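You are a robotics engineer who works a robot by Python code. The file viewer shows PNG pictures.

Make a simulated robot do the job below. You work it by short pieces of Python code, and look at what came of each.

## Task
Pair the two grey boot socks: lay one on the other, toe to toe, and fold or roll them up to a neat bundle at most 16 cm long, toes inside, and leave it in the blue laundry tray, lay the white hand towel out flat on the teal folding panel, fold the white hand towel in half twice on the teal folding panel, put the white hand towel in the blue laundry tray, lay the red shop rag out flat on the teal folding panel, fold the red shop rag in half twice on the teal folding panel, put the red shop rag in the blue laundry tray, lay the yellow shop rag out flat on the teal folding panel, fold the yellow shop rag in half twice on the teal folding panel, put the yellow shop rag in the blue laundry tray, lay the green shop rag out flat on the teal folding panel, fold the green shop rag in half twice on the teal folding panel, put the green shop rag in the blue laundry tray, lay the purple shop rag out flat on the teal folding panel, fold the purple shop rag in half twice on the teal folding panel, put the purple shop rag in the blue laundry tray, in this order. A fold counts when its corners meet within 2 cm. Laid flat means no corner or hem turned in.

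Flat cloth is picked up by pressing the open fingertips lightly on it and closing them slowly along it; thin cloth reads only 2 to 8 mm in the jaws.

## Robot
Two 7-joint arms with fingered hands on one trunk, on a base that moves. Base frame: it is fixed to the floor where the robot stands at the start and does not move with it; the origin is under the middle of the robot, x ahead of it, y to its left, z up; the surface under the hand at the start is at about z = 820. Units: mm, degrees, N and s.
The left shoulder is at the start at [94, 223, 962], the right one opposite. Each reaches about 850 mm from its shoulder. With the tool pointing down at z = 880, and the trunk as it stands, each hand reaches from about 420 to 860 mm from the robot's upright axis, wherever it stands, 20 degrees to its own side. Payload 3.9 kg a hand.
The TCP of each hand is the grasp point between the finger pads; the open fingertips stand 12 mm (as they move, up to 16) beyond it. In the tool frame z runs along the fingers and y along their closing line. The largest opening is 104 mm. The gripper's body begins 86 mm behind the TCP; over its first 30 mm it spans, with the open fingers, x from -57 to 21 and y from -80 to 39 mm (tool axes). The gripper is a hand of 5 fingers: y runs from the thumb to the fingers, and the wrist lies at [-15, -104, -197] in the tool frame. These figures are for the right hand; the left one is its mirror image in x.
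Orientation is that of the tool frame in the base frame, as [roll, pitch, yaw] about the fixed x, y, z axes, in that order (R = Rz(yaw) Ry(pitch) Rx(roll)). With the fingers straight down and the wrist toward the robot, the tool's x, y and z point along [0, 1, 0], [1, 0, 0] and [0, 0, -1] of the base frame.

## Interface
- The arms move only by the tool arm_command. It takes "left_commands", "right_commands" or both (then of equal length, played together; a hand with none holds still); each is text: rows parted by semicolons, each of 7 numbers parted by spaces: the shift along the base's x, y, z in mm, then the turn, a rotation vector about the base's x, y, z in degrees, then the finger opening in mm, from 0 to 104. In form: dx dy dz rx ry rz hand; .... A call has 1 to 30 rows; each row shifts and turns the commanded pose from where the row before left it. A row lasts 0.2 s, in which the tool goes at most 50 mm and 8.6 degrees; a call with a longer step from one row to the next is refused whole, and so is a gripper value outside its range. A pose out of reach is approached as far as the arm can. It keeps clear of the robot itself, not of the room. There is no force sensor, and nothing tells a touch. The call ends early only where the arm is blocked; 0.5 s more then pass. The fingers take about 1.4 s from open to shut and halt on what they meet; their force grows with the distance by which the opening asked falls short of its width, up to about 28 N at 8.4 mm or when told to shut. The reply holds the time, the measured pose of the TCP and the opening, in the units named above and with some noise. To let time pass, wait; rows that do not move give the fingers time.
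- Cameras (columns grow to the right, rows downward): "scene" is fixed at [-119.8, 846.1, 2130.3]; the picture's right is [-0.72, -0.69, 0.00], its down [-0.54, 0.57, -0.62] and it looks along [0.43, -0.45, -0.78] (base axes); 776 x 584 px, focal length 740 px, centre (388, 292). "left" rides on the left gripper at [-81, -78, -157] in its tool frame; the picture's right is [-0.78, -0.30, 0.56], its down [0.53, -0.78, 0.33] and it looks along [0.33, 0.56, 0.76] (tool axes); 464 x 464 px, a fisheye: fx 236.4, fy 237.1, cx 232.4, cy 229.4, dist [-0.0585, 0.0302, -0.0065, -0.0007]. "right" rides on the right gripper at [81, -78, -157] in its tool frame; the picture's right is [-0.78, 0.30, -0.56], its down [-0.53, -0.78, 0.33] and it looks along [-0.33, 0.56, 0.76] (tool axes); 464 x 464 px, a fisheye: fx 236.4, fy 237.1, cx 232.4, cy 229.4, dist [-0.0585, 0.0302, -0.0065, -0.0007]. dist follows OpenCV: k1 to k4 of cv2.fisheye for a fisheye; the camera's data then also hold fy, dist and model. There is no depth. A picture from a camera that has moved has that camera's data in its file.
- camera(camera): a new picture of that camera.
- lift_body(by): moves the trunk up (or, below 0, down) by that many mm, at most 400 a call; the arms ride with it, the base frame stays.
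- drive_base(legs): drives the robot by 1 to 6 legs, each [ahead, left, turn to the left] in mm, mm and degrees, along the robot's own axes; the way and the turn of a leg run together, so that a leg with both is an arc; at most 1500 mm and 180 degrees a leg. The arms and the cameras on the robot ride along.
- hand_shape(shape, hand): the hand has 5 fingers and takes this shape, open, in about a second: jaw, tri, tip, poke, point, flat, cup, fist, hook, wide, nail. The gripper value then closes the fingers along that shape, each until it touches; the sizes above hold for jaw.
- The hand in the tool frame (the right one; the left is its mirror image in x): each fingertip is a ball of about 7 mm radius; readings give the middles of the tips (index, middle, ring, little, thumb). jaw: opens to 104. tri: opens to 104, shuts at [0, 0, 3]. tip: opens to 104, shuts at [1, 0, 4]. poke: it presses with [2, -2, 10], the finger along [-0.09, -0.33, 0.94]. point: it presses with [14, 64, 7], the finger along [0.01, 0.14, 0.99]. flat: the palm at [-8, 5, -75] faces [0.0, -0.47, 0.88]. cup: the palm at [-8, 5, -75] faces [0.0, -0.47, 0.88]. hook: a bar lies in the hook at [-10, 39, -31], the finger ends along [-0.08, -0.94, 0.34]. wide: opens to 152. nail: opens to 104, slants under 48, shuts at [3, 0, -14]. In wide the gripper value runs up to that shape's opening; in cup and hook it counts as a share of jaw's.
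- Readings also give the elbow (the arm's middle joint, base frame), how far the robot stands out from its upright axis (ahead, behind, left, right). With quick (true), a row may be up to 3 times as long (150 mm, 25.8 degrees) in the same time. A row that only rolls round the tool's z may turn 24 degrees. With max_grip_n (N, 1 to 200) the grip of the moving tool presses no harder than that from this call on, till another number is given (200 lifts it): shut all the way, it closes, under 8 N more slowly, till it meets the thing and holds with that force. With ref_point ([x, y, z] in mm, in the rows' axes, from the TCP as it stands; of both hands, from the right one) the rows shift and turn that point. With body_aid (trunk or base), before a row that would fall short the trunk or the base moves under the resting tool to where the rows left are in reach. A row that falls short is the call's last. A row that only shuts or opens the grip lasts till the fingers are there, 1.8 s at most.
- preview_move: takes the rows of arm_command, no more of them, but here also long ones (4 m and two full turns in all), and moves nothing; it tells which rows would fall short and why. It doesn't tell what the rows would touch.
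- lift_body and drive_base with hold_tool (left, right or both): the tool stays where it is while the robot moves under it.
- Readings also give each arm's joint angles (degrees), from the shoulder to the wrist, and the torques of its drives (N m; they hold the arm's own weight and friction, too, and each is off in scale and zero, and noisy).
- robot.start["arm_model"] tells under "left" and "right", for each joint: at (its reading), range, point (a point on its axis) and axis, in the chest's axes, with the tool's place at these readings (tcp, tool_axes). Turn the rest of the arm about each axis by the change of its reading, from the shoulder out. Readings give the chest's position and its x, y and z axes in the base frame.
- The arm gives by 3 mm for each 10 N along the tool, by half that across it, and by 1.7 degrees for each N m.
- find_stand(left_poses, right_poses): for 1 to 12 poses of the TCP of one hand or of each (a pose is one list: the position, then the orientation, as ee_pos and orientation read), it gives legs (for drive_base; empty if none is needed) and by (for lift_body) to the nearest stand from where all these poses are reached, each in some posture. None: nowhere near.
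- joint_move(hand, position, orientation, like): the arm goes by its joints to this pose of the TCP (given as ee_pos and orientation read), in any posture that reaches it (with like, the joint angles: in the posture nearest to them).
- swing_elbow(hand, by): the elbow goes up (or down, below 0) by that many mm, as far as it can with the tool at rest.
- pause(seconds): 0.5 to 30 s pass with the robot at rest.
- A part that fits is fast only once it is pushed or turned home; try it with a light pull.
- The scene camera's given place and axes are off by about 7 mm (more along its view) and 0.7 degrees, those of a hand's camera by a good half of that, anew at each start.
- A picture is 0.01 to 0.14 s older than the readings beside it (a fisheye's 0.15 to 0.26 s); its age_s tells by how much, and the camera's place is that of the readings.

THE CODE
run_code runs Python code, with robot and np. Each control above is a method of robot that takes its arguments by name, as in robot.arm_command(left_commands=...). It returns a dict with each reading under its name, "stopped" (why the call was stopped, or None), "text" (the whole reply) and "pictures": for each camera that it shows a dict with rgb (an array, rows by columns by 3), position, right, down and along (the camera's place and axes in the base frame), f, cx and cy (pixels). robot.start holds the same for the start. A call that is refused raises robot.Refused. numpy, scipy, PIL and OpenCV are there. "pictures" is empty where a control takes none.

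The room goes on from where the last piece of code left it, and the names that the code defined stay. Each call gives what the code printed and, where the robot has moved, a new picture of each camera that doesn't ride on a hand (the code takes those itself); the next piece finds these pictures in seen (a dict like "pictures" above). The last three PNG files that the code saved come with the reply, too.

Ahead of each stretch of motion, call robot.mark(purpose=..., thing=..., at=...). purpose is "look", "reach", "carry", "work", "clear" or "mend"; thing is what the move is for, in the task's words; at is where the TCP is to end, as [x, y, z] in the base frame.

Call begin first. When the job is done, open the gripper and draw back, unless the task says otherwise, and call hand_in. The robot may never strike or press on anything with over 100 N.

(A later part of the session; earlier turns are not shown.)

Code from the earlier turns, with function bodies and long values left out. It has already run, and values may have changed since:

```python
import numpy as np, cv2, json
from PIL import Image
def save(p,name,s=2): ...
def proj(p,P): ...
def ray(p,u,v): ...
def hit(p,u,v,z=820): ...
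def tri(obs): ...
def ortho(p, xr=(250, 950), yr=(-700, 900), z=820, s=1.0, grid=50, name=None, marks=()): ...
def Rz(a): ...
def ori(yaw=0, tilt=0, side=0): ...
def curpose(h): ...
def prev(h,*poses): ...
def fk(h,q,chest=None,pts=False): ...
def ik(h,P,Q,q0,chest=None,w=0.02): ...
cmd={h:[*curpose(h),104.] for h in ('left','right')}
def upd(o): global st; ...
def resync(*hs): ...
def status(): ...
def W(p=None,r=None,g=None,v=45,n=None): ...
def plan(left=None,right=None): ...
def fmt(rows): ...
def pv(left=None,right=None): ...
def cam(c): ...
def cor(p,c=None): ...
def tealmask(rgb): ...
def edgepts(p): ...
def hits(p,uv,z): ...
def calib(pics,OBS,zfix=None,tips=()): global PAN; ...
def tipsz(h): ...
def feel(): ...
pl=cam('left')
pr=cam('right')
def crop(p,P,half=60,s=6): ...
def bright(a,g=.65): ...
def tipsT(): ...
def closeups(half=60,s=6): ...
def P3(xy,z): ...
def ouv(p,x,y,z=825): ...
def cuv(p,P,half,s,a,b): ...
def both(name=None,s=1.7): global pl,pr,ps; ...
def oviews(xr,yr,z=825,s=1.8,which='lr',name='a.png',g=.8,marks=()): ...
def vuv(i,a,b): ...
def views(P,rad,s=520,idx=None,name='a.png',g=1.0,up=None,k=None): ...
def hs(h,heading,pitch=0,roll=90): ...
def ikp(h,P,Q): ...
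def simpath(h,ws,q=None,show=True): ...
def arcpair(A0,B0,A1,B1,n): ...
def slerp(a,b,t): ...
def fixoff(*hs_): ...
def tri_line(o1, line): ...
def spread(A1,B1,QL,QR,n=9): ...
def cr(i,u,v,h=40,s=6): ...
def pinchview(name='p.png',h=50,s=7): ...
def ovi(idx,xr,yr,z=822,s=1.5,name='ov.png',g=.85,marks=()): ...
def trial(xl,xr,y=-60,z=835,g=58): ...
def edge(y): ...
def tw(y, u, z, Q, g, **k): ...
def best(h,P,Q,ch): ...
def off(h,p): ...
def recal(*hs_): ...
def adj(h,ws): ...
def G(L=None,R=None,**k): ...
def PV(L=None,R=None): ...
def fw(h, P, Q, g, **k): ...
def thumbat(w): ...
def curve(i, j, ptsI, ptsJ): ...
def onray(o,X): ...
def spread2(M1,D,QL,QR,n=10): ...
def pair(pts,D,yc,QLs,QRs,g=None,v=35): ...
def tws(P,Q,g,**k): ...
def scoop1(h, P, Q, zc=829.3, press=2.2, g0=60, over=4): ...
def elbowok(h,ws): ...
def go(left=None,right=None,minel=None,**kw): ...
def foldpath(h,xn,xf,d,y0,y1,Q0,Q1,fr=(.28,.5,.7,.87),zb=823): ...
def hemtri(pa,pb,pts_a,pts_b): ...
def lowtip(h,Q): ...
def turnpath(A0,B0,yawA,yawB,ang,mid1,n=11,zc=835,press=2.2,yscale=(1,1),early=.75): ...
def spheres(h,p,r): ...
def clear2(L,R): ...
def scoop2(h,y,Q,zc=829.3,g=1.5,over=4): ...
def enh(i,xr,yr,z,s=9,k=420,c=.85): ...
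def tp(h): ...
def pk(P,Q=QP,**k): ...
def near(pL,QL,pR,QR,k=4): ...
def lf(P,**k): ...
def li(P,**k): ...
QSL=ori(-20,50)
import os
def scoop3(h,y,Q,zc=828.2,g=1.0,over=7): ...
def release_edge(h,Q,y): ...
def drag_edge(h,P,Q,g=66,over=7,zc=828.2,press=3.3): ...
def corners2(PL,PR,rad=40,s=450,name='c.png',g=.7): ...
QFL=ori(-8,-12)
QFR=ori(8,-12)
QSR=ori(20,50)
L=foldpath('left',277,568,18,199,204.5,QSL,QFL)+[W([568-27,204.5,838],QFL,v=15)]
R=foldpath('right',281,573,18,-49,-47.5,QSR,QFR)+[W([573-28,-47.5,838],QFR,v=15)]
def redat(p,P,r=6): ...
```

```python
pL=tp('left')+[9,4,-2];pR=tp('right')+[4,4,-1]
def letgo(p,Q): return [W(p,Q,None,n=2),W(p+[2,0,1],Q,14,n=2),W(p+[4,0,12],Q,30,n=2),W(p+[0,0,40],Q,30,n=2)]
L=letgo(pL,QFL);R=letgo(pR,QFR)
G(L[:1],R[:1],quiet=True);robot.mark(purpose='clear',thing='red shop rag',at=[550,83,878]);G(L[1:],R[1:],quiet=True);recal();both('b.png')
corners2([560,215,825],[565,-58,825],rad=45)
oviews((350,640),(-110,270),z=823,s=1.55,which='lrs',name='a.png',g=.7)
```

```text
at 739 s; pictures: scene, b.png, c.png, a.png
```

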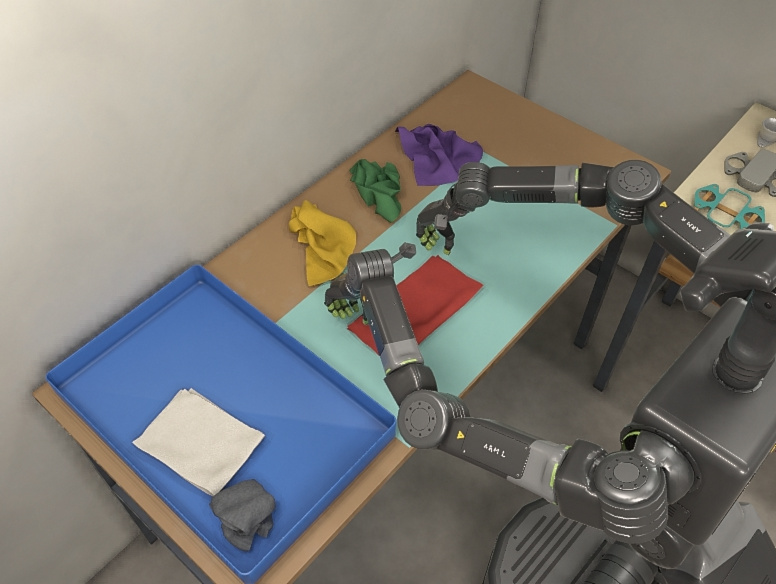

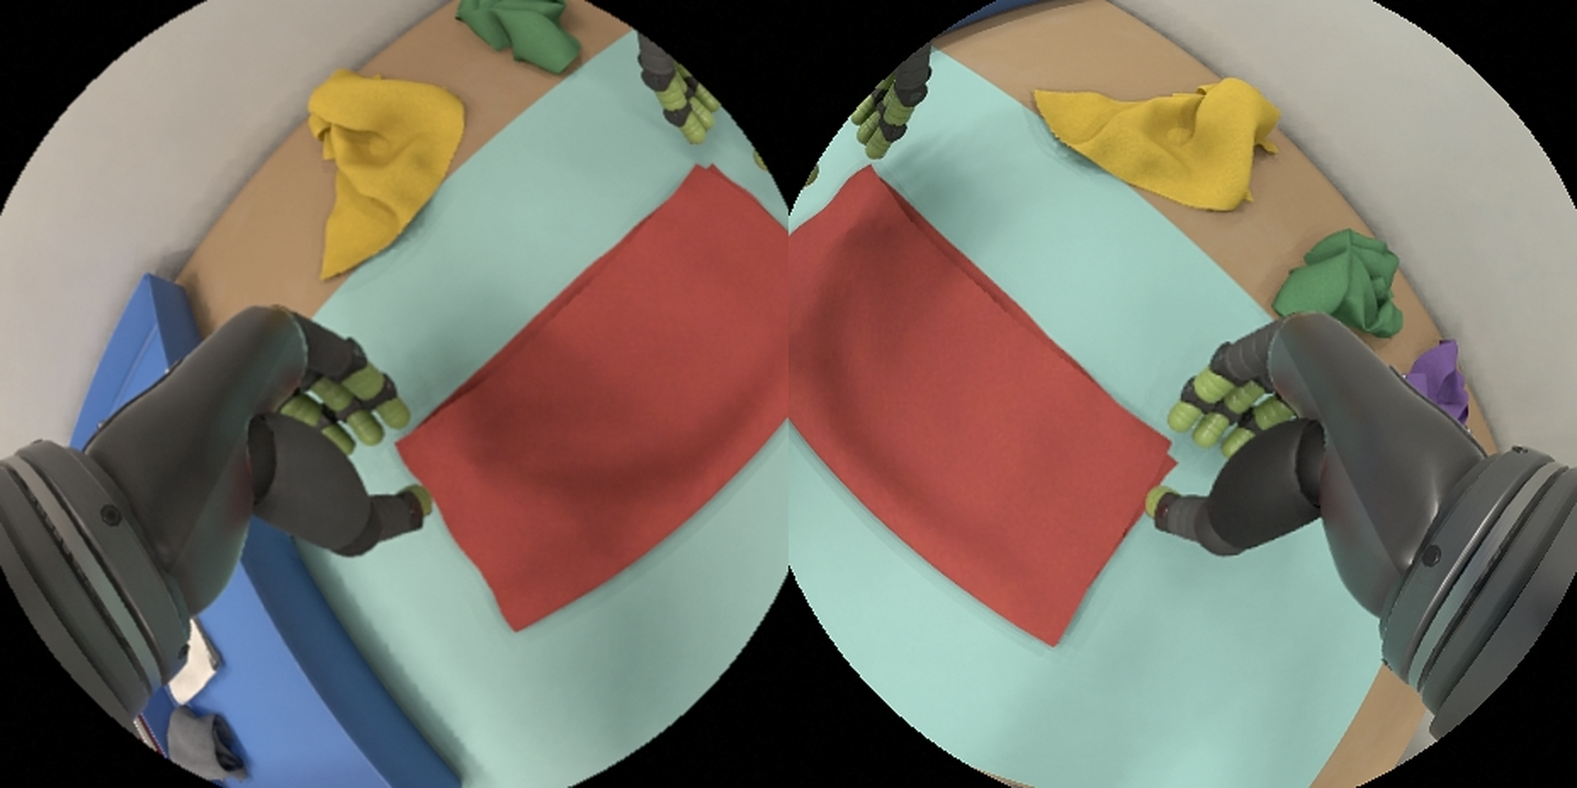

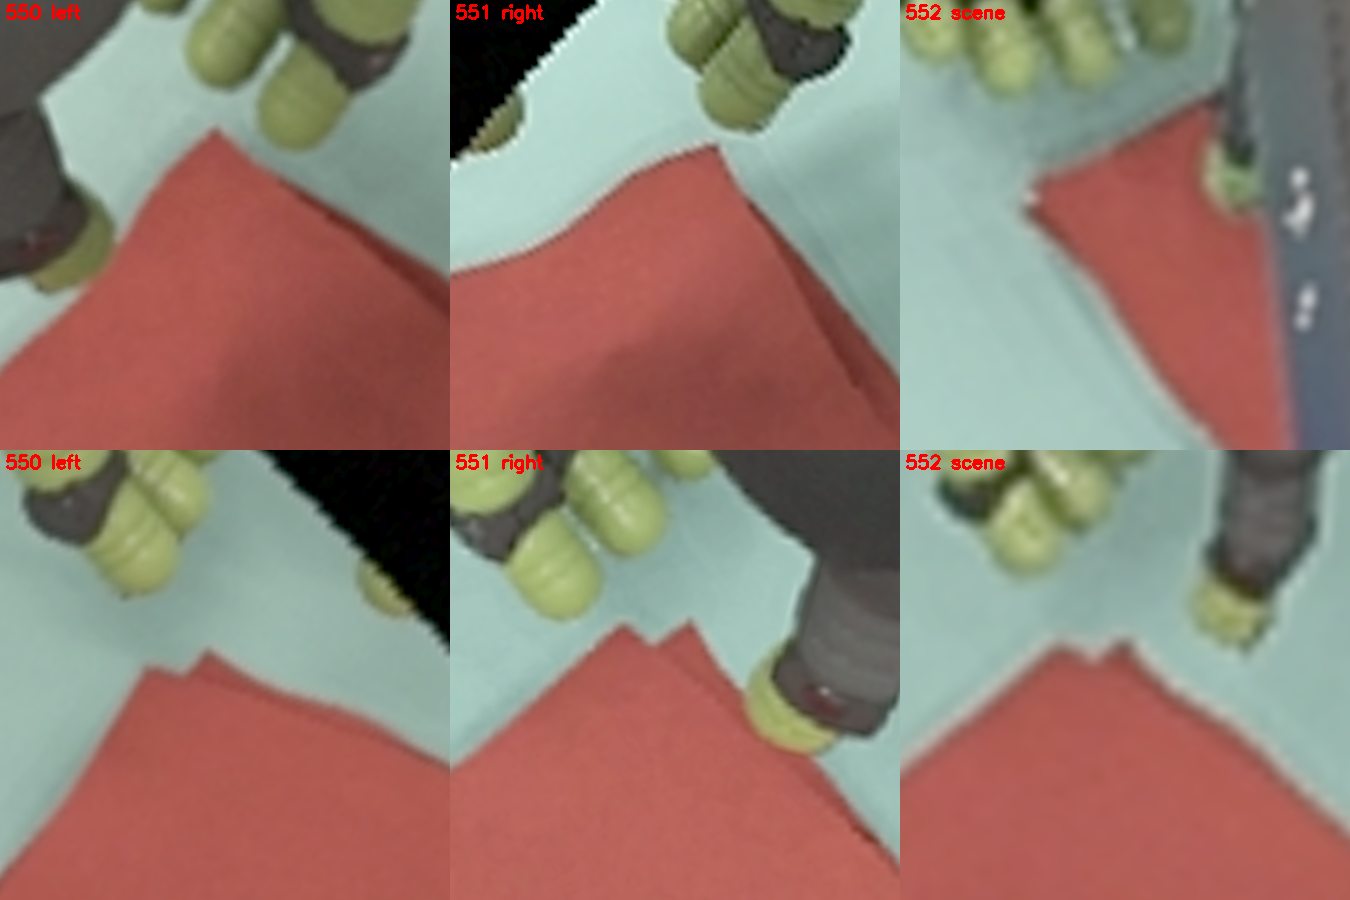

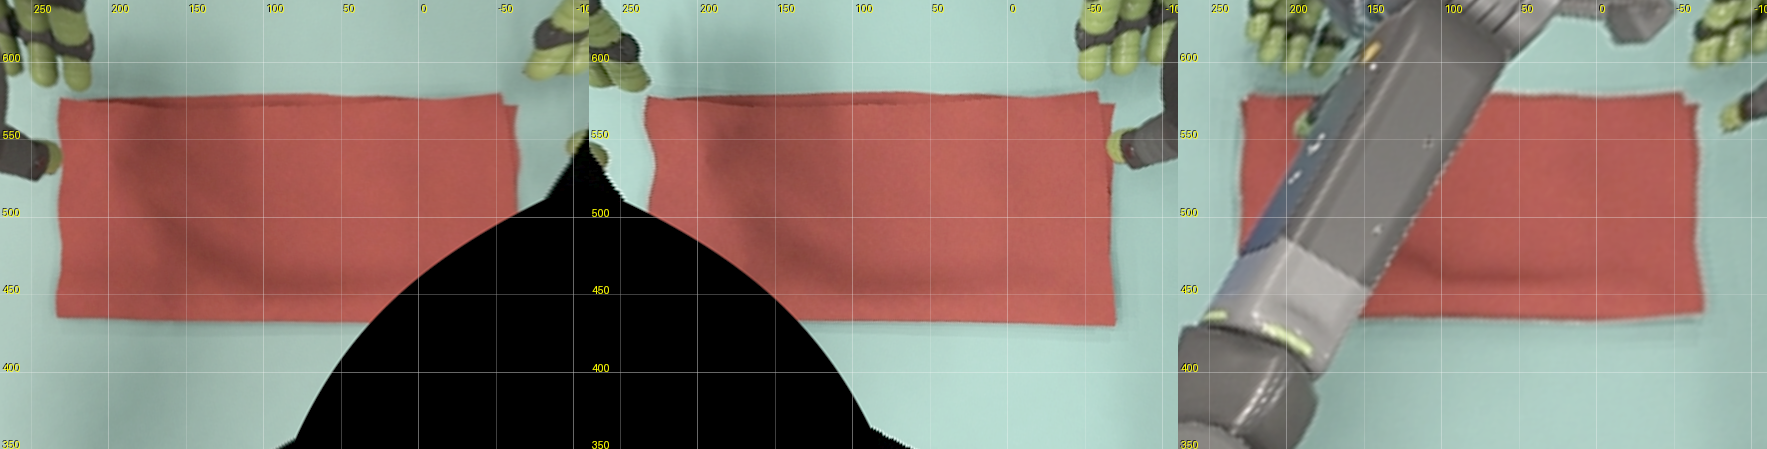

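```python
robot.mark(purpose='work',thing='red shop rag',at=[350,80,831])
A0=(504,190);B0=(505,-24);yA=-78;yB=-36
L0=[W([520,197,872],ori(-45,-4),30,n=5),W([A0[0],A0[1],850],ori(yA,.3),30,n=4)];R0=[W([520,-32,872],ori(-15,-4),30,n=5),W([B0[0],B0[1],850],ori(yB,.3),30,n=4)]
L1=[W([A0[0],A0[1],838],ori(yA,.3),n=1),W([A0[0],A0[1],830.5],ori(yA,.3),n=2)];R1=[W([B0[0],B0[1],838],ori(yB,.3),n=1),W([B0[0],B0[1],830.5],ori(yB,.3),n=2)]
L2,R2=turnpath(A0,B0,yA,yB,92.5,(456,78),n=12,zc=833,press=2.5)
print(PV(L0+L1+L2,R0+R1+R2),clear2(L0+L1+L2,R0+R1+R2));print(L2[-1]['p'],R2[-1]['p'])
```

```text
left maxerr 0 min elbow z 884 min wrist z 1028 q [40, 1, -51, 102, -5, -108, 62] elbow [114.0, 296.0, 886.0] wrist [243.0, 61.0, 1028.0]
right maxerr 1 min elbow z 1082 min wrist z 1027 q [83, -8, -85, 8, 111, -53, -52] elbow [225.0, -77.0, 1083.0] wrist [516.0, -13.0, 1028.0]
every row is in reach (54, 0)
[np.float64(349.1236499844239), np.float64(72.83320144111813), 830.5] [np.float64(562.8763500155761), np.float64(83.16679855888187), 830.5]
at 739 s; pictures: scene
```

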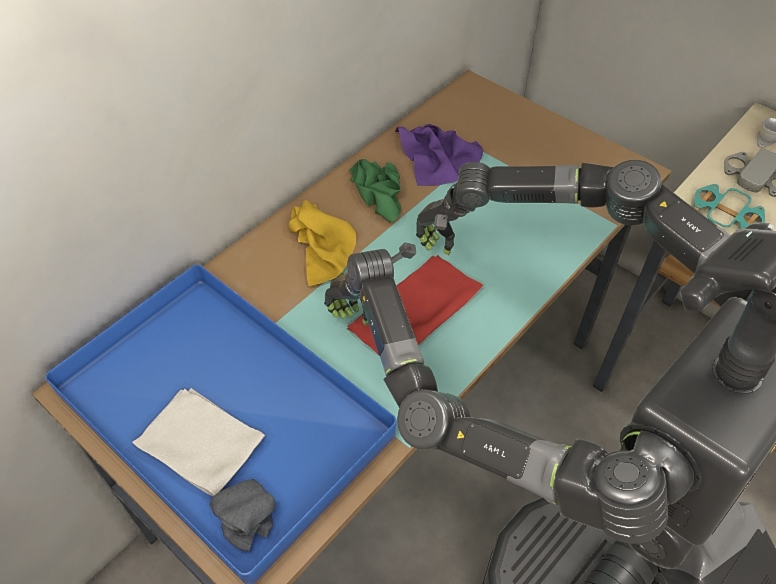

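```python
def turn_strip(A0,B0,yA,yB,ang,mid1,zc=833,press=2.5,g=30):
    pl_,pr_=tp('left'),tp('right')
    L0=[W([(pl_[0]+A0[0])/2,(pl_[1]+A0[1])/2,872],ori((yA-8)/2,-4),g,n=5),W([A0[0],A0[1],846],ori(yA,.3),g,n=5)];R0=[W([(pr_[0]+B0[0])/2,(pr_[1]+B0[1])/2,872],ori((yB+8)/2,-4),g,n=5),W([B0[0],B0[1],846],ori(yB,.3),g,n=5)]
    L1=[W([A0[0],A0[1],836],ori(yA,.3),n=1),W([A0[0],A0[1],zc-press],ori(yA,.3),n=2)];R1=[W([B0[0],B0[1],836],ori(yB,.3),n=1),W([B0[0],B0[1],zc-press],ori(yB,.3),n=2)]
    L2,R2=turnpath(A0,B0,yA,yB,ang,mid1,n=12,zc=zc,press=press)
    return (L0,R0),(L1,R1),(L2,R2)
T=turn_strip(A0,B0,-86,-47,92.5,(452,72))
La=sum([t[0] for t in T],[]);Ra=sum([t[1] for t in T],[]);print(PV(La,Ra),clear2(La,Ra))
G(*T[0],quiet=True);recal();G(*T[1],quiet=True);feel()
```

```text
left maxerr 0 min elbow z 880 min wrist z 1028 q [39, 2, -50, 104, -3, -104, 55] elbow [108.0, 300.0, 881.0] wrist [239.0, 70.0, 1028.0]
right maxerr 0 min elbow z 1086 min wrist z 1027 q [84, 4, -95, 35, 102, -43, -21] elbow [231.0, -145.0, 1086.0] wrist [496.0, -9.0, 1028.0]
every row is in reach (55, 0)
left cmdz 831.2 z 832.8 tips [822.  821.9 826.5 838.3 822.9] gap 30.1 tq [17.79, 0.22, 3.12, 3.85, 0.29, 0.21, -0.07]
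right cmdz 830.9 z 833.4 tips [823.  822.1 825.6 838.6 822.9] gap 29.9 tq [14.66, 0.86, 5.26, -2.25, -0.32, -0.22, -0.14]
at 743 s; pictures: scene
```

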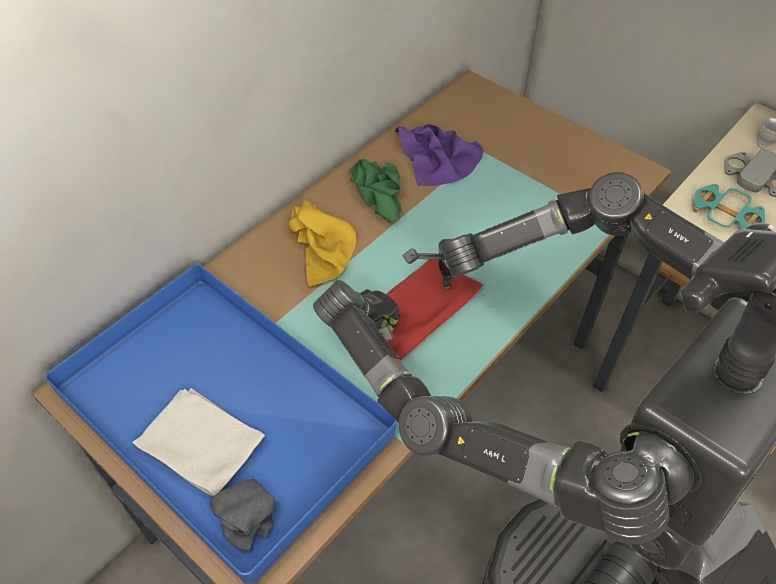

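```python
L2,R2=T[2]
G(L2,R2,quiet=True);feel();both('b.png')
oviews((270,640),(-60,200),z=823,s=2.0,which='lrs',name='a.png',g=.7)
```

```text
left cmdz 829.7 z 833.4 tips [822.6 822.4 826.9 838.6 823.3] gap 28.6 tq [9.7, -3.12, 2.06, 3.1, 0.16, 0.36, 0.08]
right cmdz 831.4 z 832.4 tips [821.5 821.1 824.6 837.6 822.3] gap 31.6 tq [15.79, -0.02, 4.93, 0.2, 0.27, 0.53, -0.11]
at 746 s; pictures: scene, b.png, a.png
```

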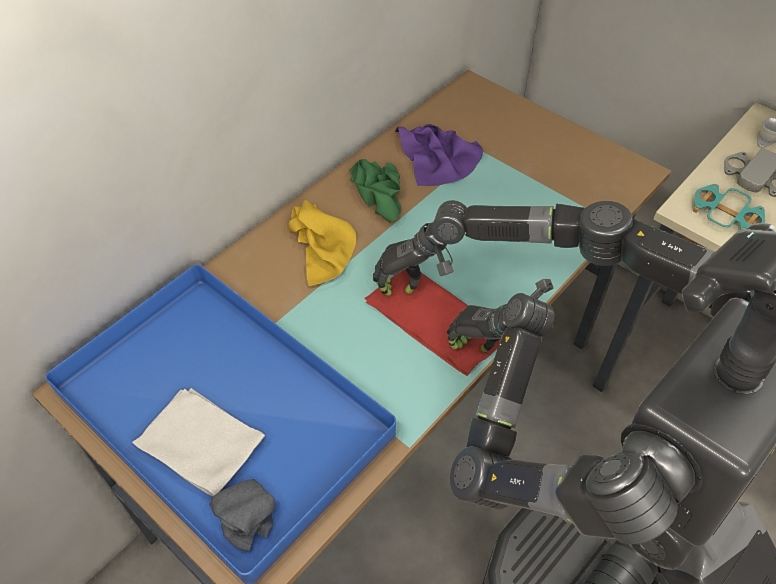

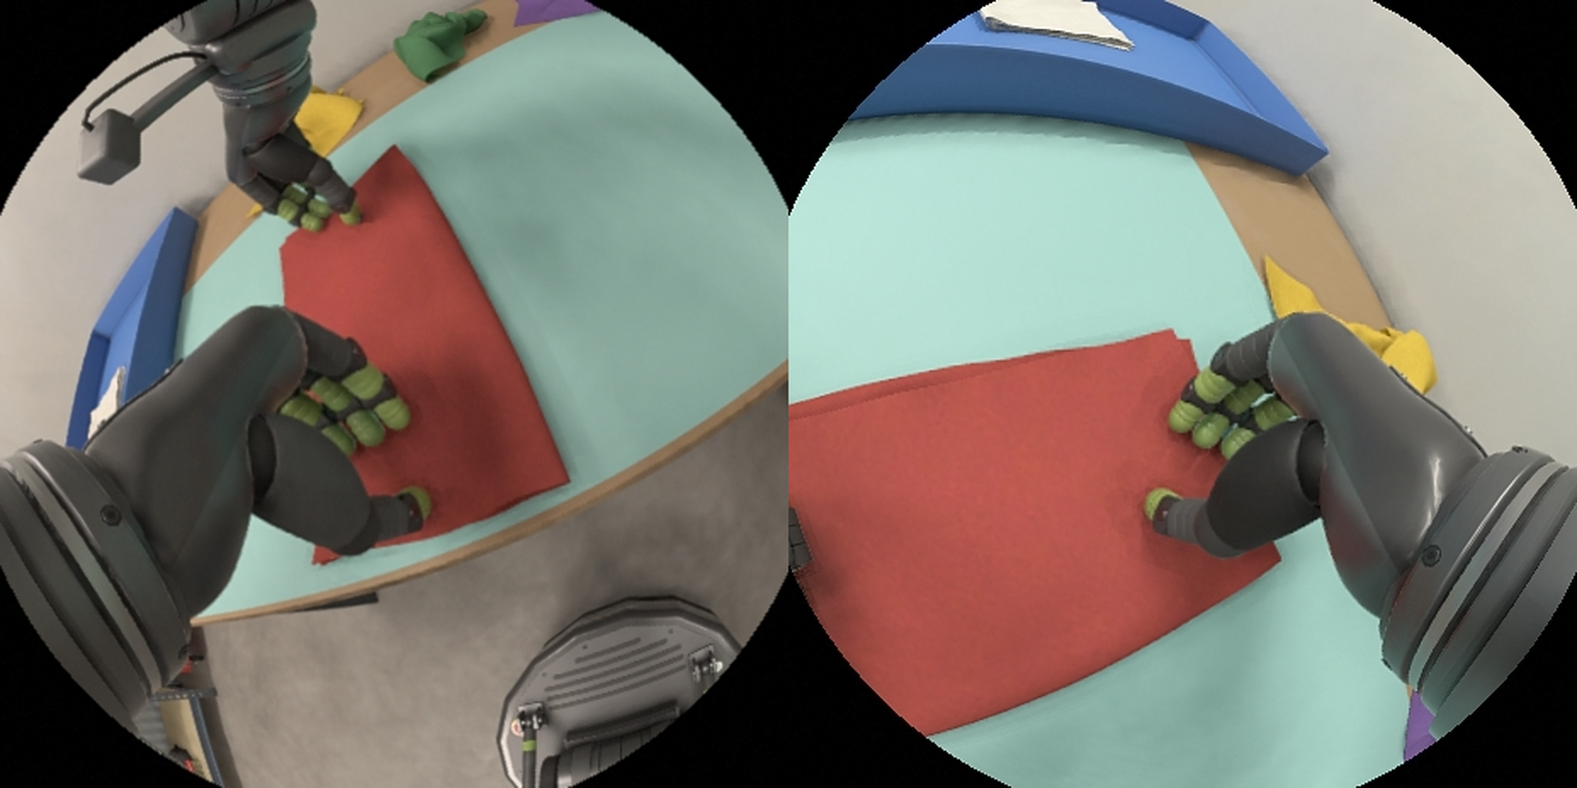

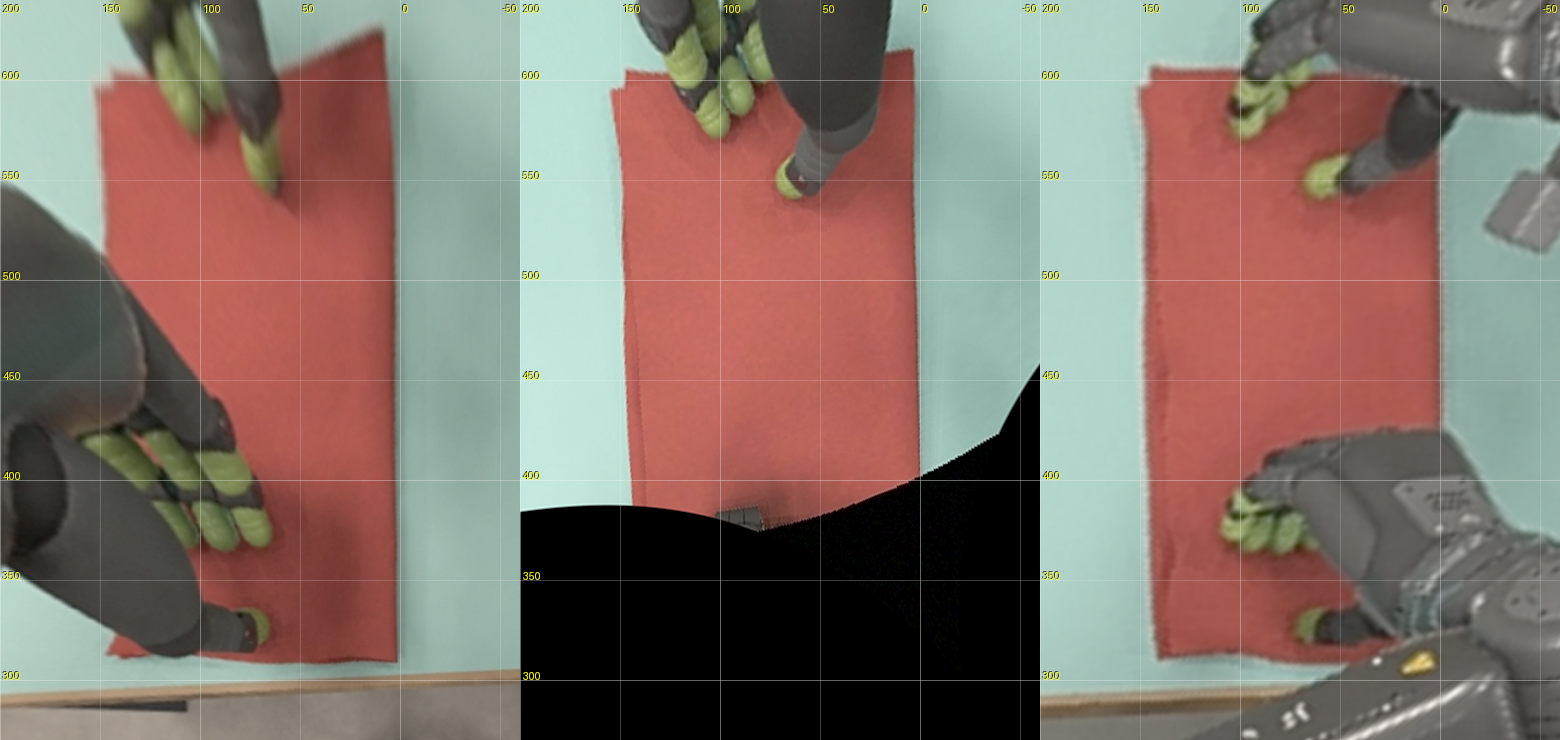

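```python
pL=tp('left')+[-11,0,0];pR=tp('right')+[-11,0,0];QL0=cmd['left'][1];QR0=cmd['right'][1]
G([W(pL,QL0,n=2)],[W(pR,QR0,n=2)],quiet=True)
robot.mark(purpose='reach',thing='red shop rag',at=[290,70,825])
QSL2=ori(-25,50);QSR2=ori(25,50);yL=122;yR=18
L=[W(pL+[0,3,30],QL0,n=2),fw('left',[335,135,895],ori(-14,25),50,n=4),fw('left',[edge(yL)+28,yL+3,880],ori(-23,44),66,n=3),fw('left',[edge(yL)+31,yL,851],QSL2,66,n=2)]
R=[W(pR+[-5,-8,30],QR0,n=2),fw('right',[440,10,900],ori(35,22),45,n=4),fw('right',[edge(yR)+28,yR-5,885],ori(27,43),66,n=3),fw('right',[edge(yR)+31,yR,851],QSR2,66,n=2)]
print([thumbat(w) for w in L[1:]],[thumbat(w) for w in R[1:]]);print(PV(L,R),clear2(L,R))
G(L,R,quiet=True);recal();both('b.png');print(tipsz('left').round(1)[:2],tipsz('right').round(1)[:2])
oviews((270,640),(-60,200),z=823,s=2.0,which='s',name='a.png',g=.7)
corners2([305,128,825],[305,12,825],rad=40)
```

```text
[array([278. , 146.6, 868.2]), array([265.1, 145.3, 824.6]), array([274.4, 141.6, 789.9])] [array([393.7, -19.4, 878.2]), array([270.7, -11.4, 830.7]), array([279.3,  -1.6, 789.9])]
left maxerr 0 min elbow z 882 min wrist z 868 q [11, 39, -57, 121, -57, -37, 85] elbow [-45.0, 501.0, 882.0] wrist [104.0, 238.0, 868.0]
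right maxerr 0 min elbow z 922 min wrist z 868 q [22, 48, -69, 122, -59, -43, 97] elbow [-12.0, -370.0, 922.0] wrist [109.0, -98.0, 868.0]
every row is in reach (49, 2)
[[317.  114.  849.5]
 [323.9 129.5 849.6]] [[324.1  27.5 852. ]
 [332.7  11.8 851.5]]
at 750 s; pictures: scene, b.png, a.png, c.png
```

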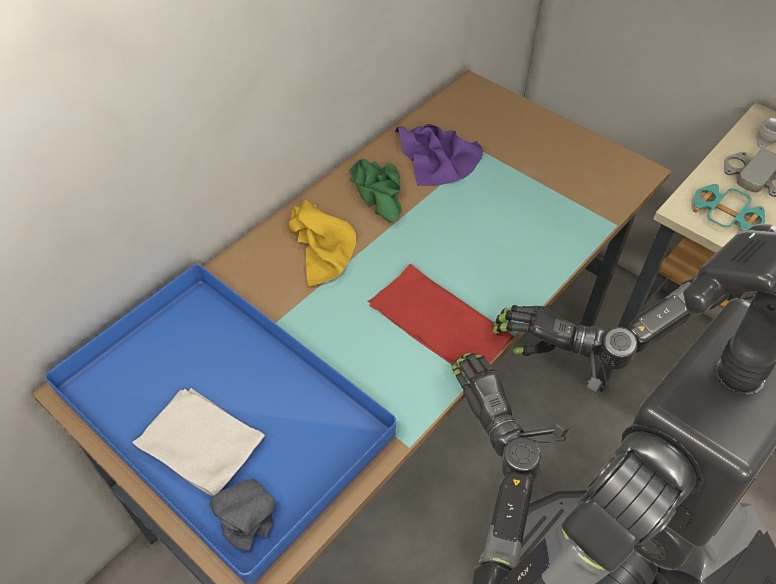

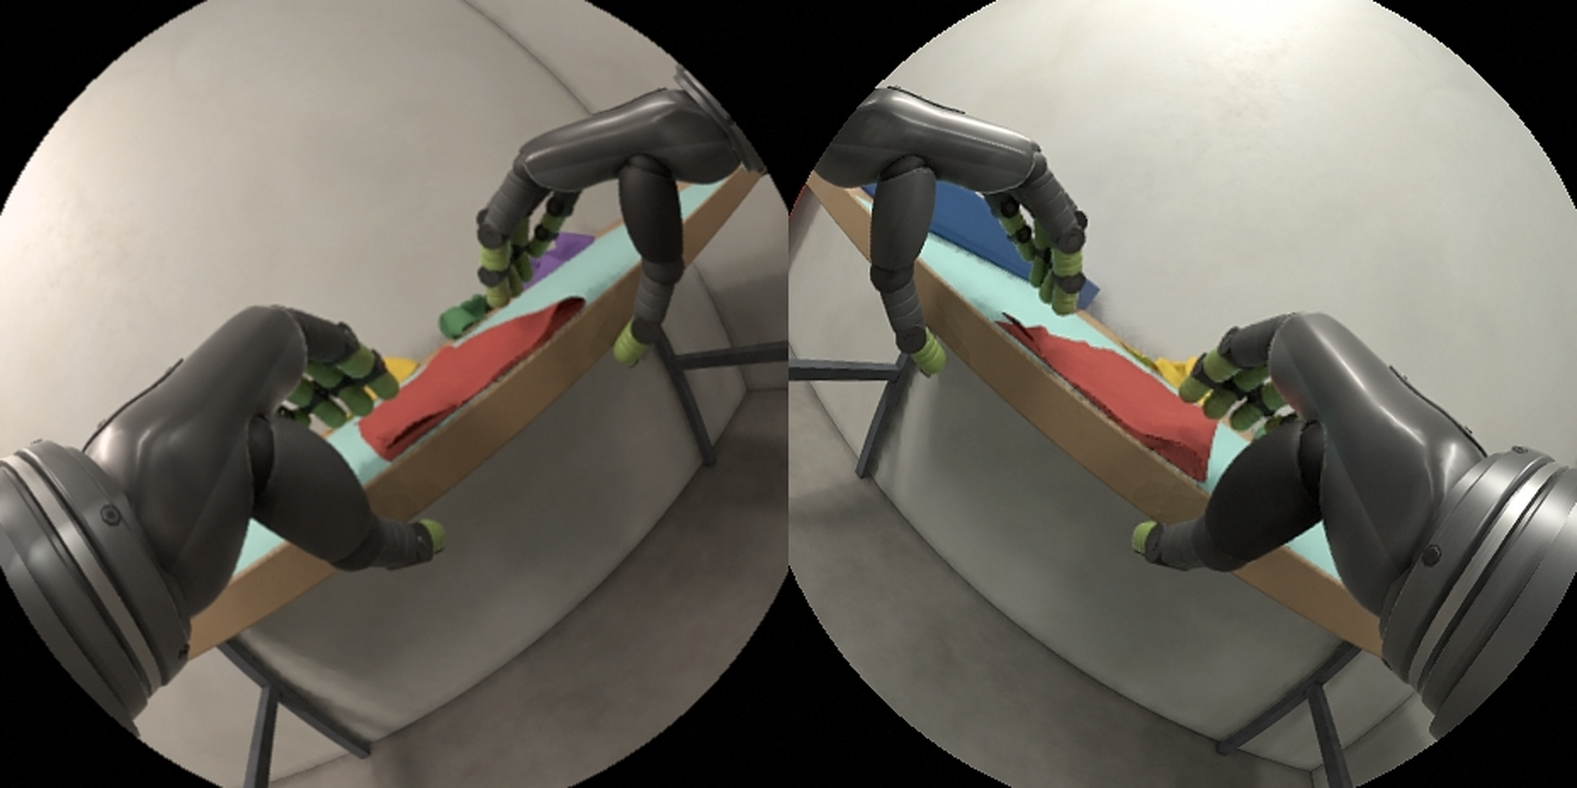

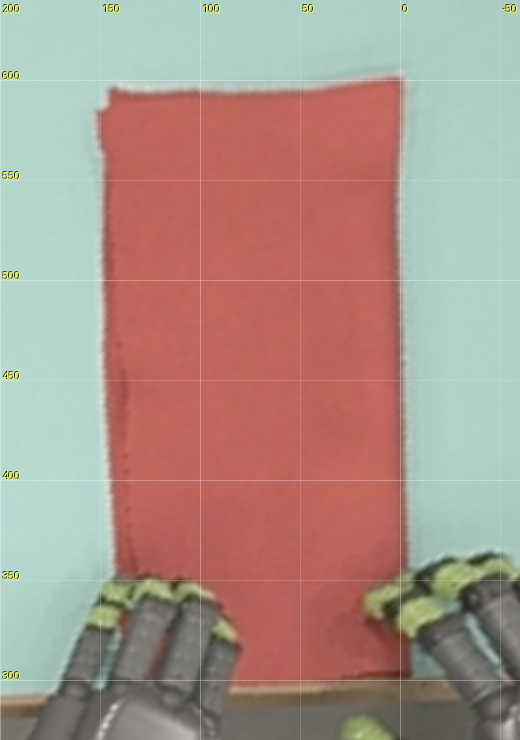

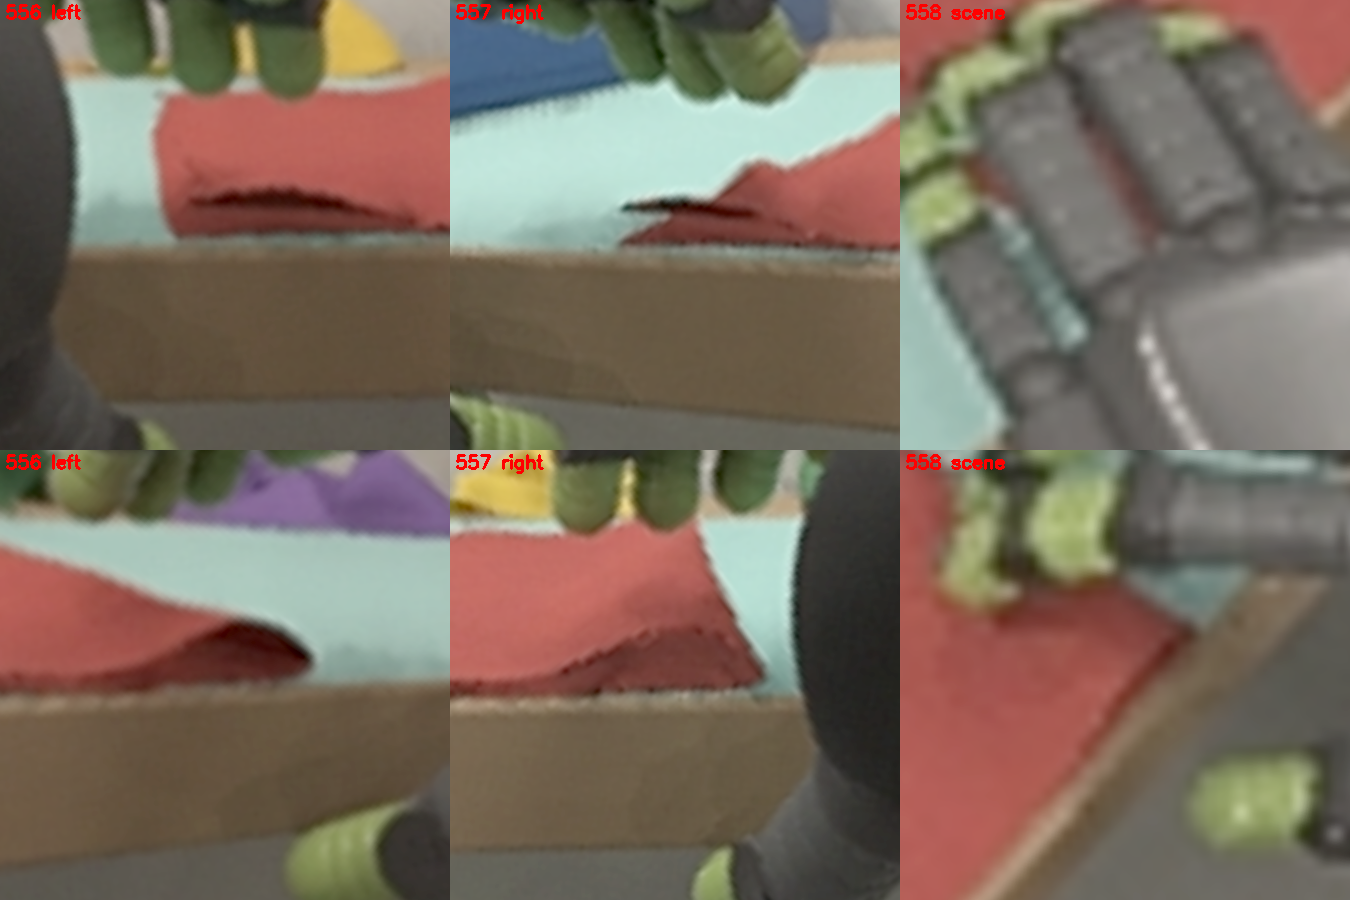

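```python
yL=119;yR=16
def drag_edge(h,P,Q,g=66,over=7,zc=828.2,press=3.3):
    return [fw(h,[P[0],P[1],837],Q,g,n=1),fw(h,[P[0],P[1],zc-press],Q,g,n=2),W(n=1),fw(h,[edge(P[1])+over,P[1],zc-press],Q,g,n=3)]
G(drag_edge('left',(324,yL),QSL2,over=6.5,zc=828.8),drag_edge('right',(326,yR),QSR2,over=5,zc=828.8),quiet=True);both();print(tipsz('left').round(1)[:2],tipsz('right').round(1)[:2],edge(yL),edge(yR))
corners2([288,124,822],[293,12,822])
oviews((250,640),(-60,200),z=823,s=2.0,which='s',name='a.png',g=.7)
```

```text
[[295.3 110.2 828. ]
 [302.9 125.5 827.8]] [[297.7  23.4 826.7]
 [305.2   7.6 827.1]] 291.407 296.248
at 752 s; pictures: scene, c.png, a.png
```

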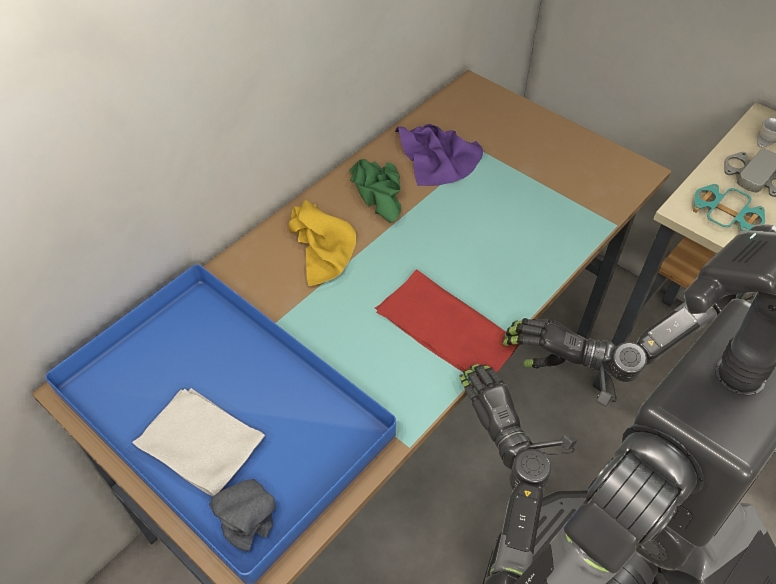

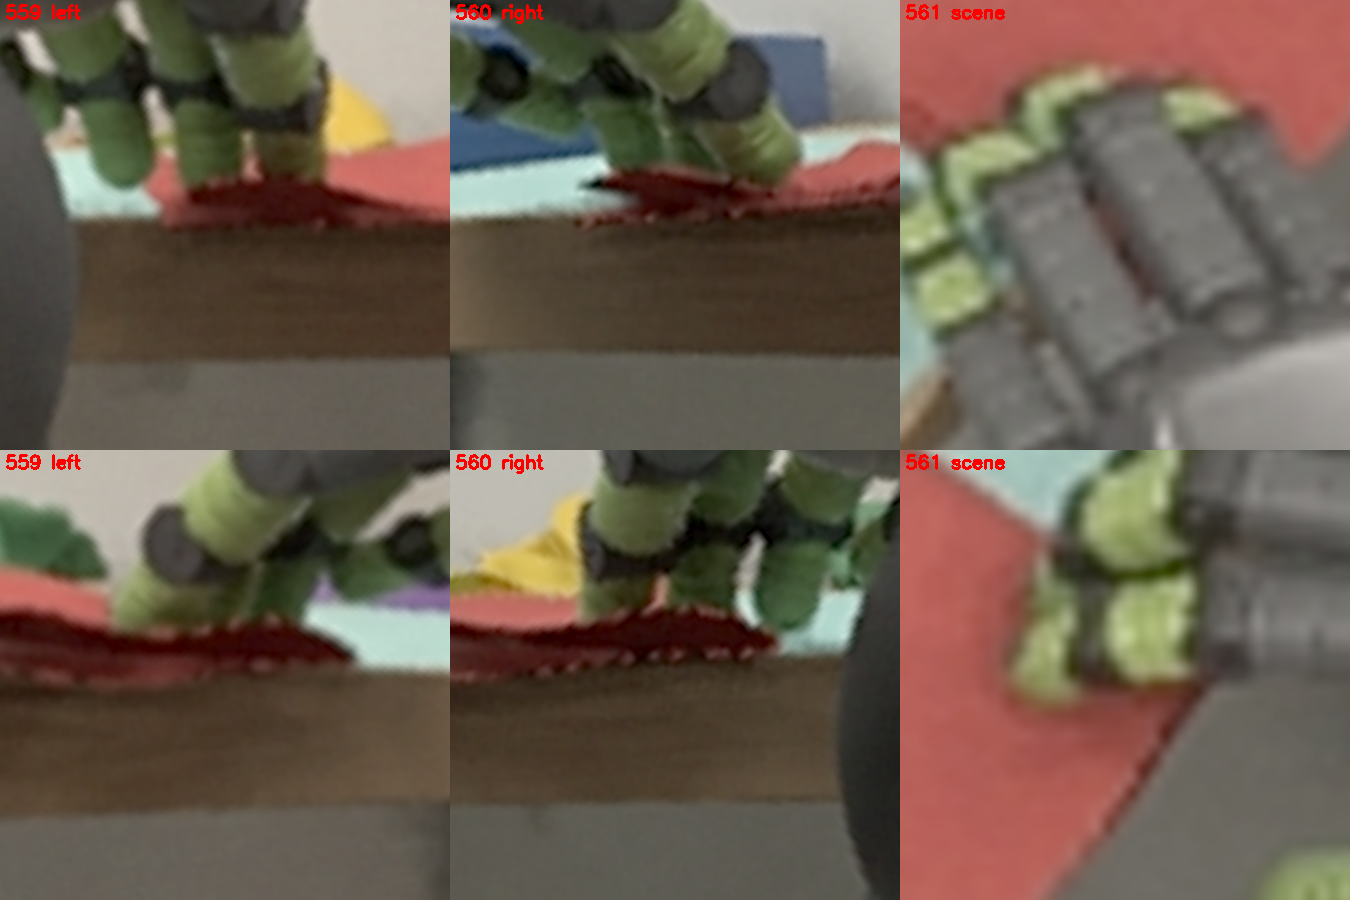

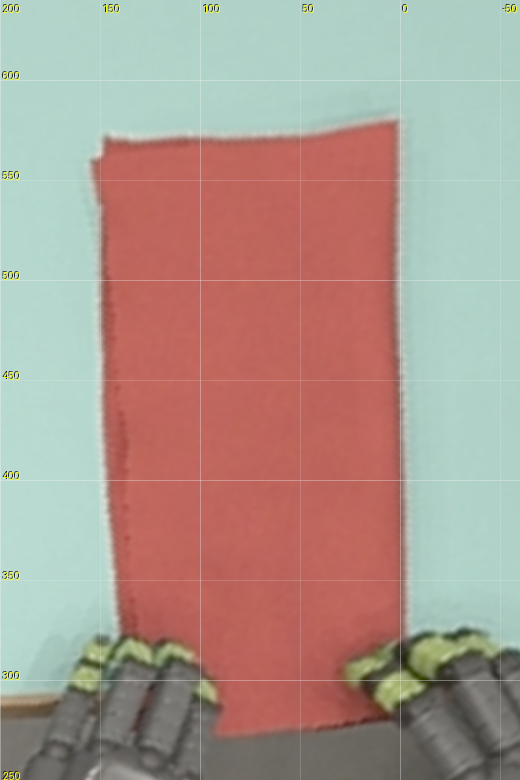

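```python
def scoop3(h,y,Q,zc=828.2,g=0,over=5):
    xe=edge(y)
    return [fw(h,[xe+over,y,zc-2.2],Q,28,n=2),fw(h,[xe+over-2.5,y,zc-1],Q,12,n=2),fw(h,[xe,y,zc+6.5],Q,g,n=2),W(n=2)]
G(scoop3('left',yL,QSL2,over=5.5,zc=828.8),scoop3('right',yR,QSR2,over=5,zc=828.8),quiet=True,max_grip_n=12)
pL=tp('left');pR=tp('right')
G([W(pL+[14,1,24],ori(-24,46,-2),n=2)],[W(pR+[14,1,24],ori(24,46,2),n=2)],quiet=True);tipsT();status();both();print(tp('left'),tp('right'))
corners2(tp('left'),tp('right'))
```

```text
[[-7.1, 3.1, 4.2], [10.9, 2.5, 4.4], [27.8, 0.1, 0.3], [43.4, 2.5, -12.5], [0.2, -10.9, 4.8]] [[6.3, 4.9, 4.9], [-10.9, 5.9, 4.2], [-28.2, 0.1, -0.1], [-43.0, 1.3, -11.5], [0.2, -8.6, 2.9]]
left [299.3 122.  857.2] err [1.5 1.2 0.5] ang 0.1 gap 0.0 elbow [-10.0, 502.0, 895.0] q [19, 40, -60, 128, -38, -44, 73]
right [302.2  14.8 852.1] err [-0.4 -1.4 -1.5] ang 0.2 gap 0.0 elbow [32.0, -382.0, 955.0] q [37, 50, -79, 128, -44, -50, 92]
[297.77313107 120.80128674 856.25172429] [302.61413107  16.19871326 856.25172429]
at 756 s; pictures: scene, c.png
```

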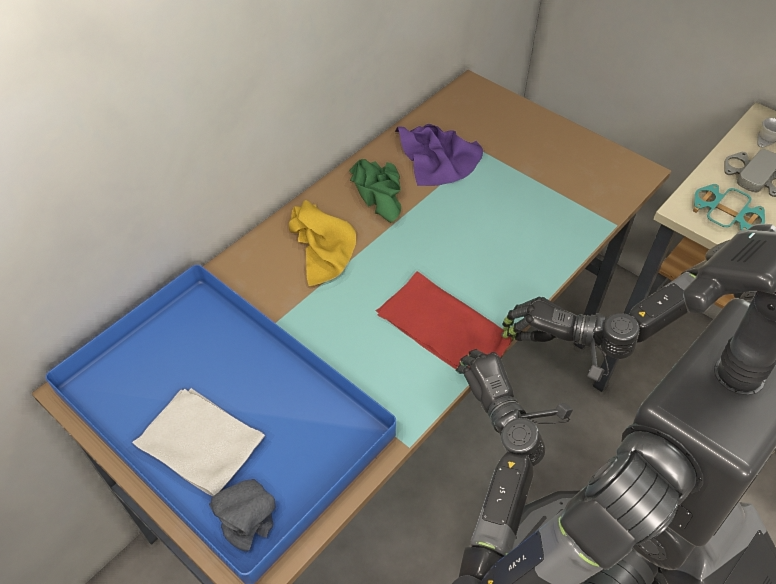

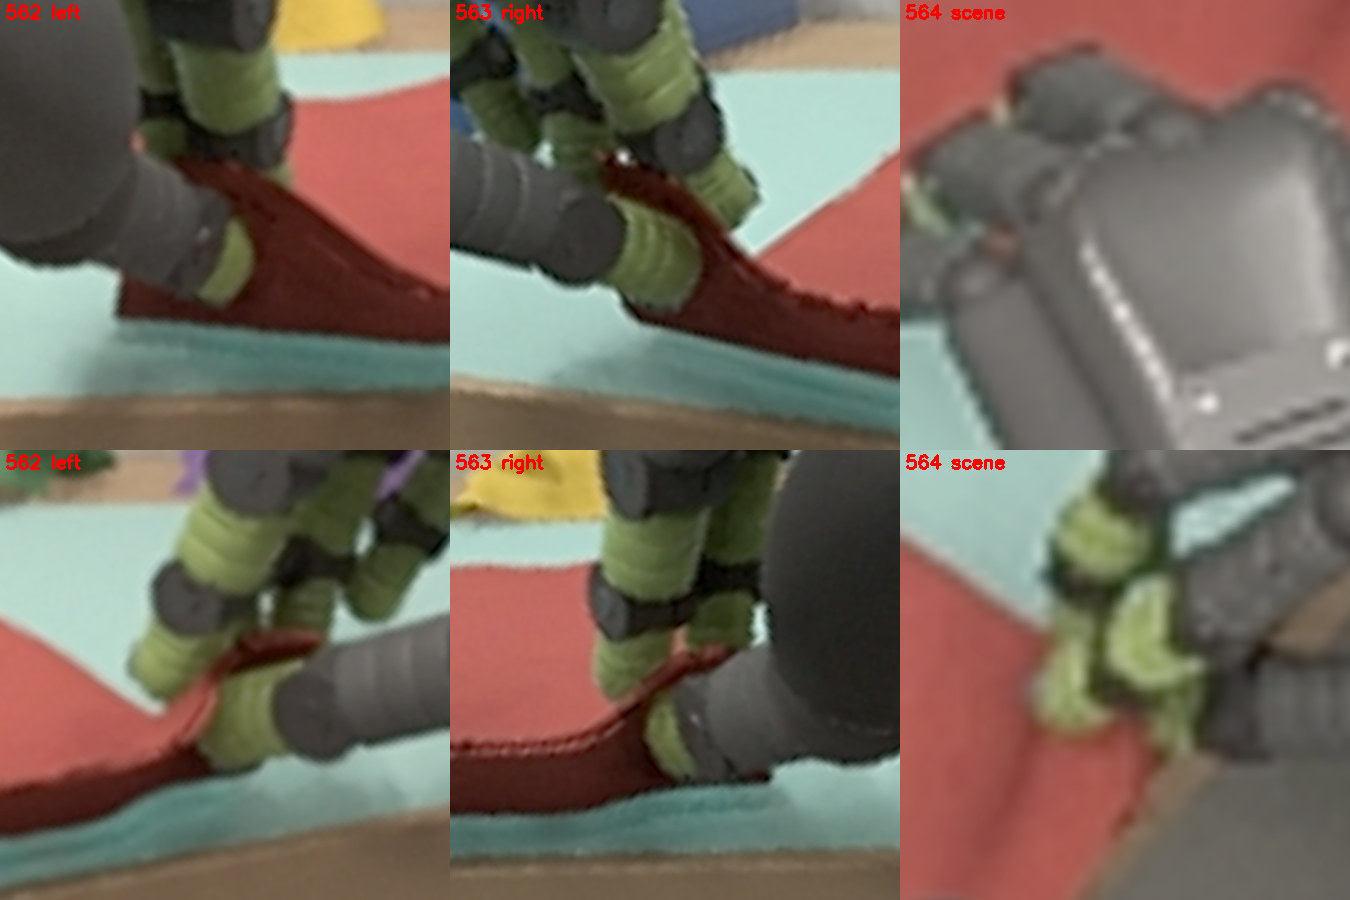

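```python
robot.mark(purpose='work',thing='red shop rag',at=[539,75,837])
QF2L=ori(-7,-10,-20);QF2R=ori(7,-10,20)
L=foldpath('left',275,564,20,121,129,cmd['left'][1],QF2L)+[W([533,129,838],QF2L,v=15)]
R=foldpath('right',280,572,20,16,20,cmd['right'][1],QF2R)+[W([541,20,838],QF2R,v=15)]
print(PV(L,R),clear2(L,R),lowtip('left',QF2L),lowtip('right',QF2R))
G(L,R,quiet=True);both('b.png');print(tipsz('left').round(1),tipsz('right').round(1))
corners2([550,138,830],[558,12,830],rad=45)
oviews((380,620),(-60,200),z=824,s=2.2,which='lrs',name='a.png',g=.7)
```

```text
left maxerr 0 min elbow z 909 min wrist z 955 q [68, 12, -54, 53, 56, -64, 31] elbow [204.0, 358.0, 1014.0] wrist [472.0, 219.0, 1036.0]
right maxerr 0 min elbow z 974 min wrist z 953 q [76, 16, -73, 49, 73, -56, 31] elbow [213.0, -211.0, 1052.0] wrist [480.0, -70.0, 1033.0]
every row is in reach (20, 11) -16.658699460856525 -16.42326246503058
[[538.4 121.3 836.6]
 [537.  138.4 830.4]
 [536.3 155.3 831. ]
 [542.1 173.7 837.2]
 [524.6 129.3 836.9]] [[545.1  26.  834.5]
 [544.9   9.9 828. ]
 [542.7  -6.8 827.4]
 [548.3 -25.  832.5]
 [533.5  18.  835.4]]
at 761 s; pictures: scene, b.png, c.png, a.png
```

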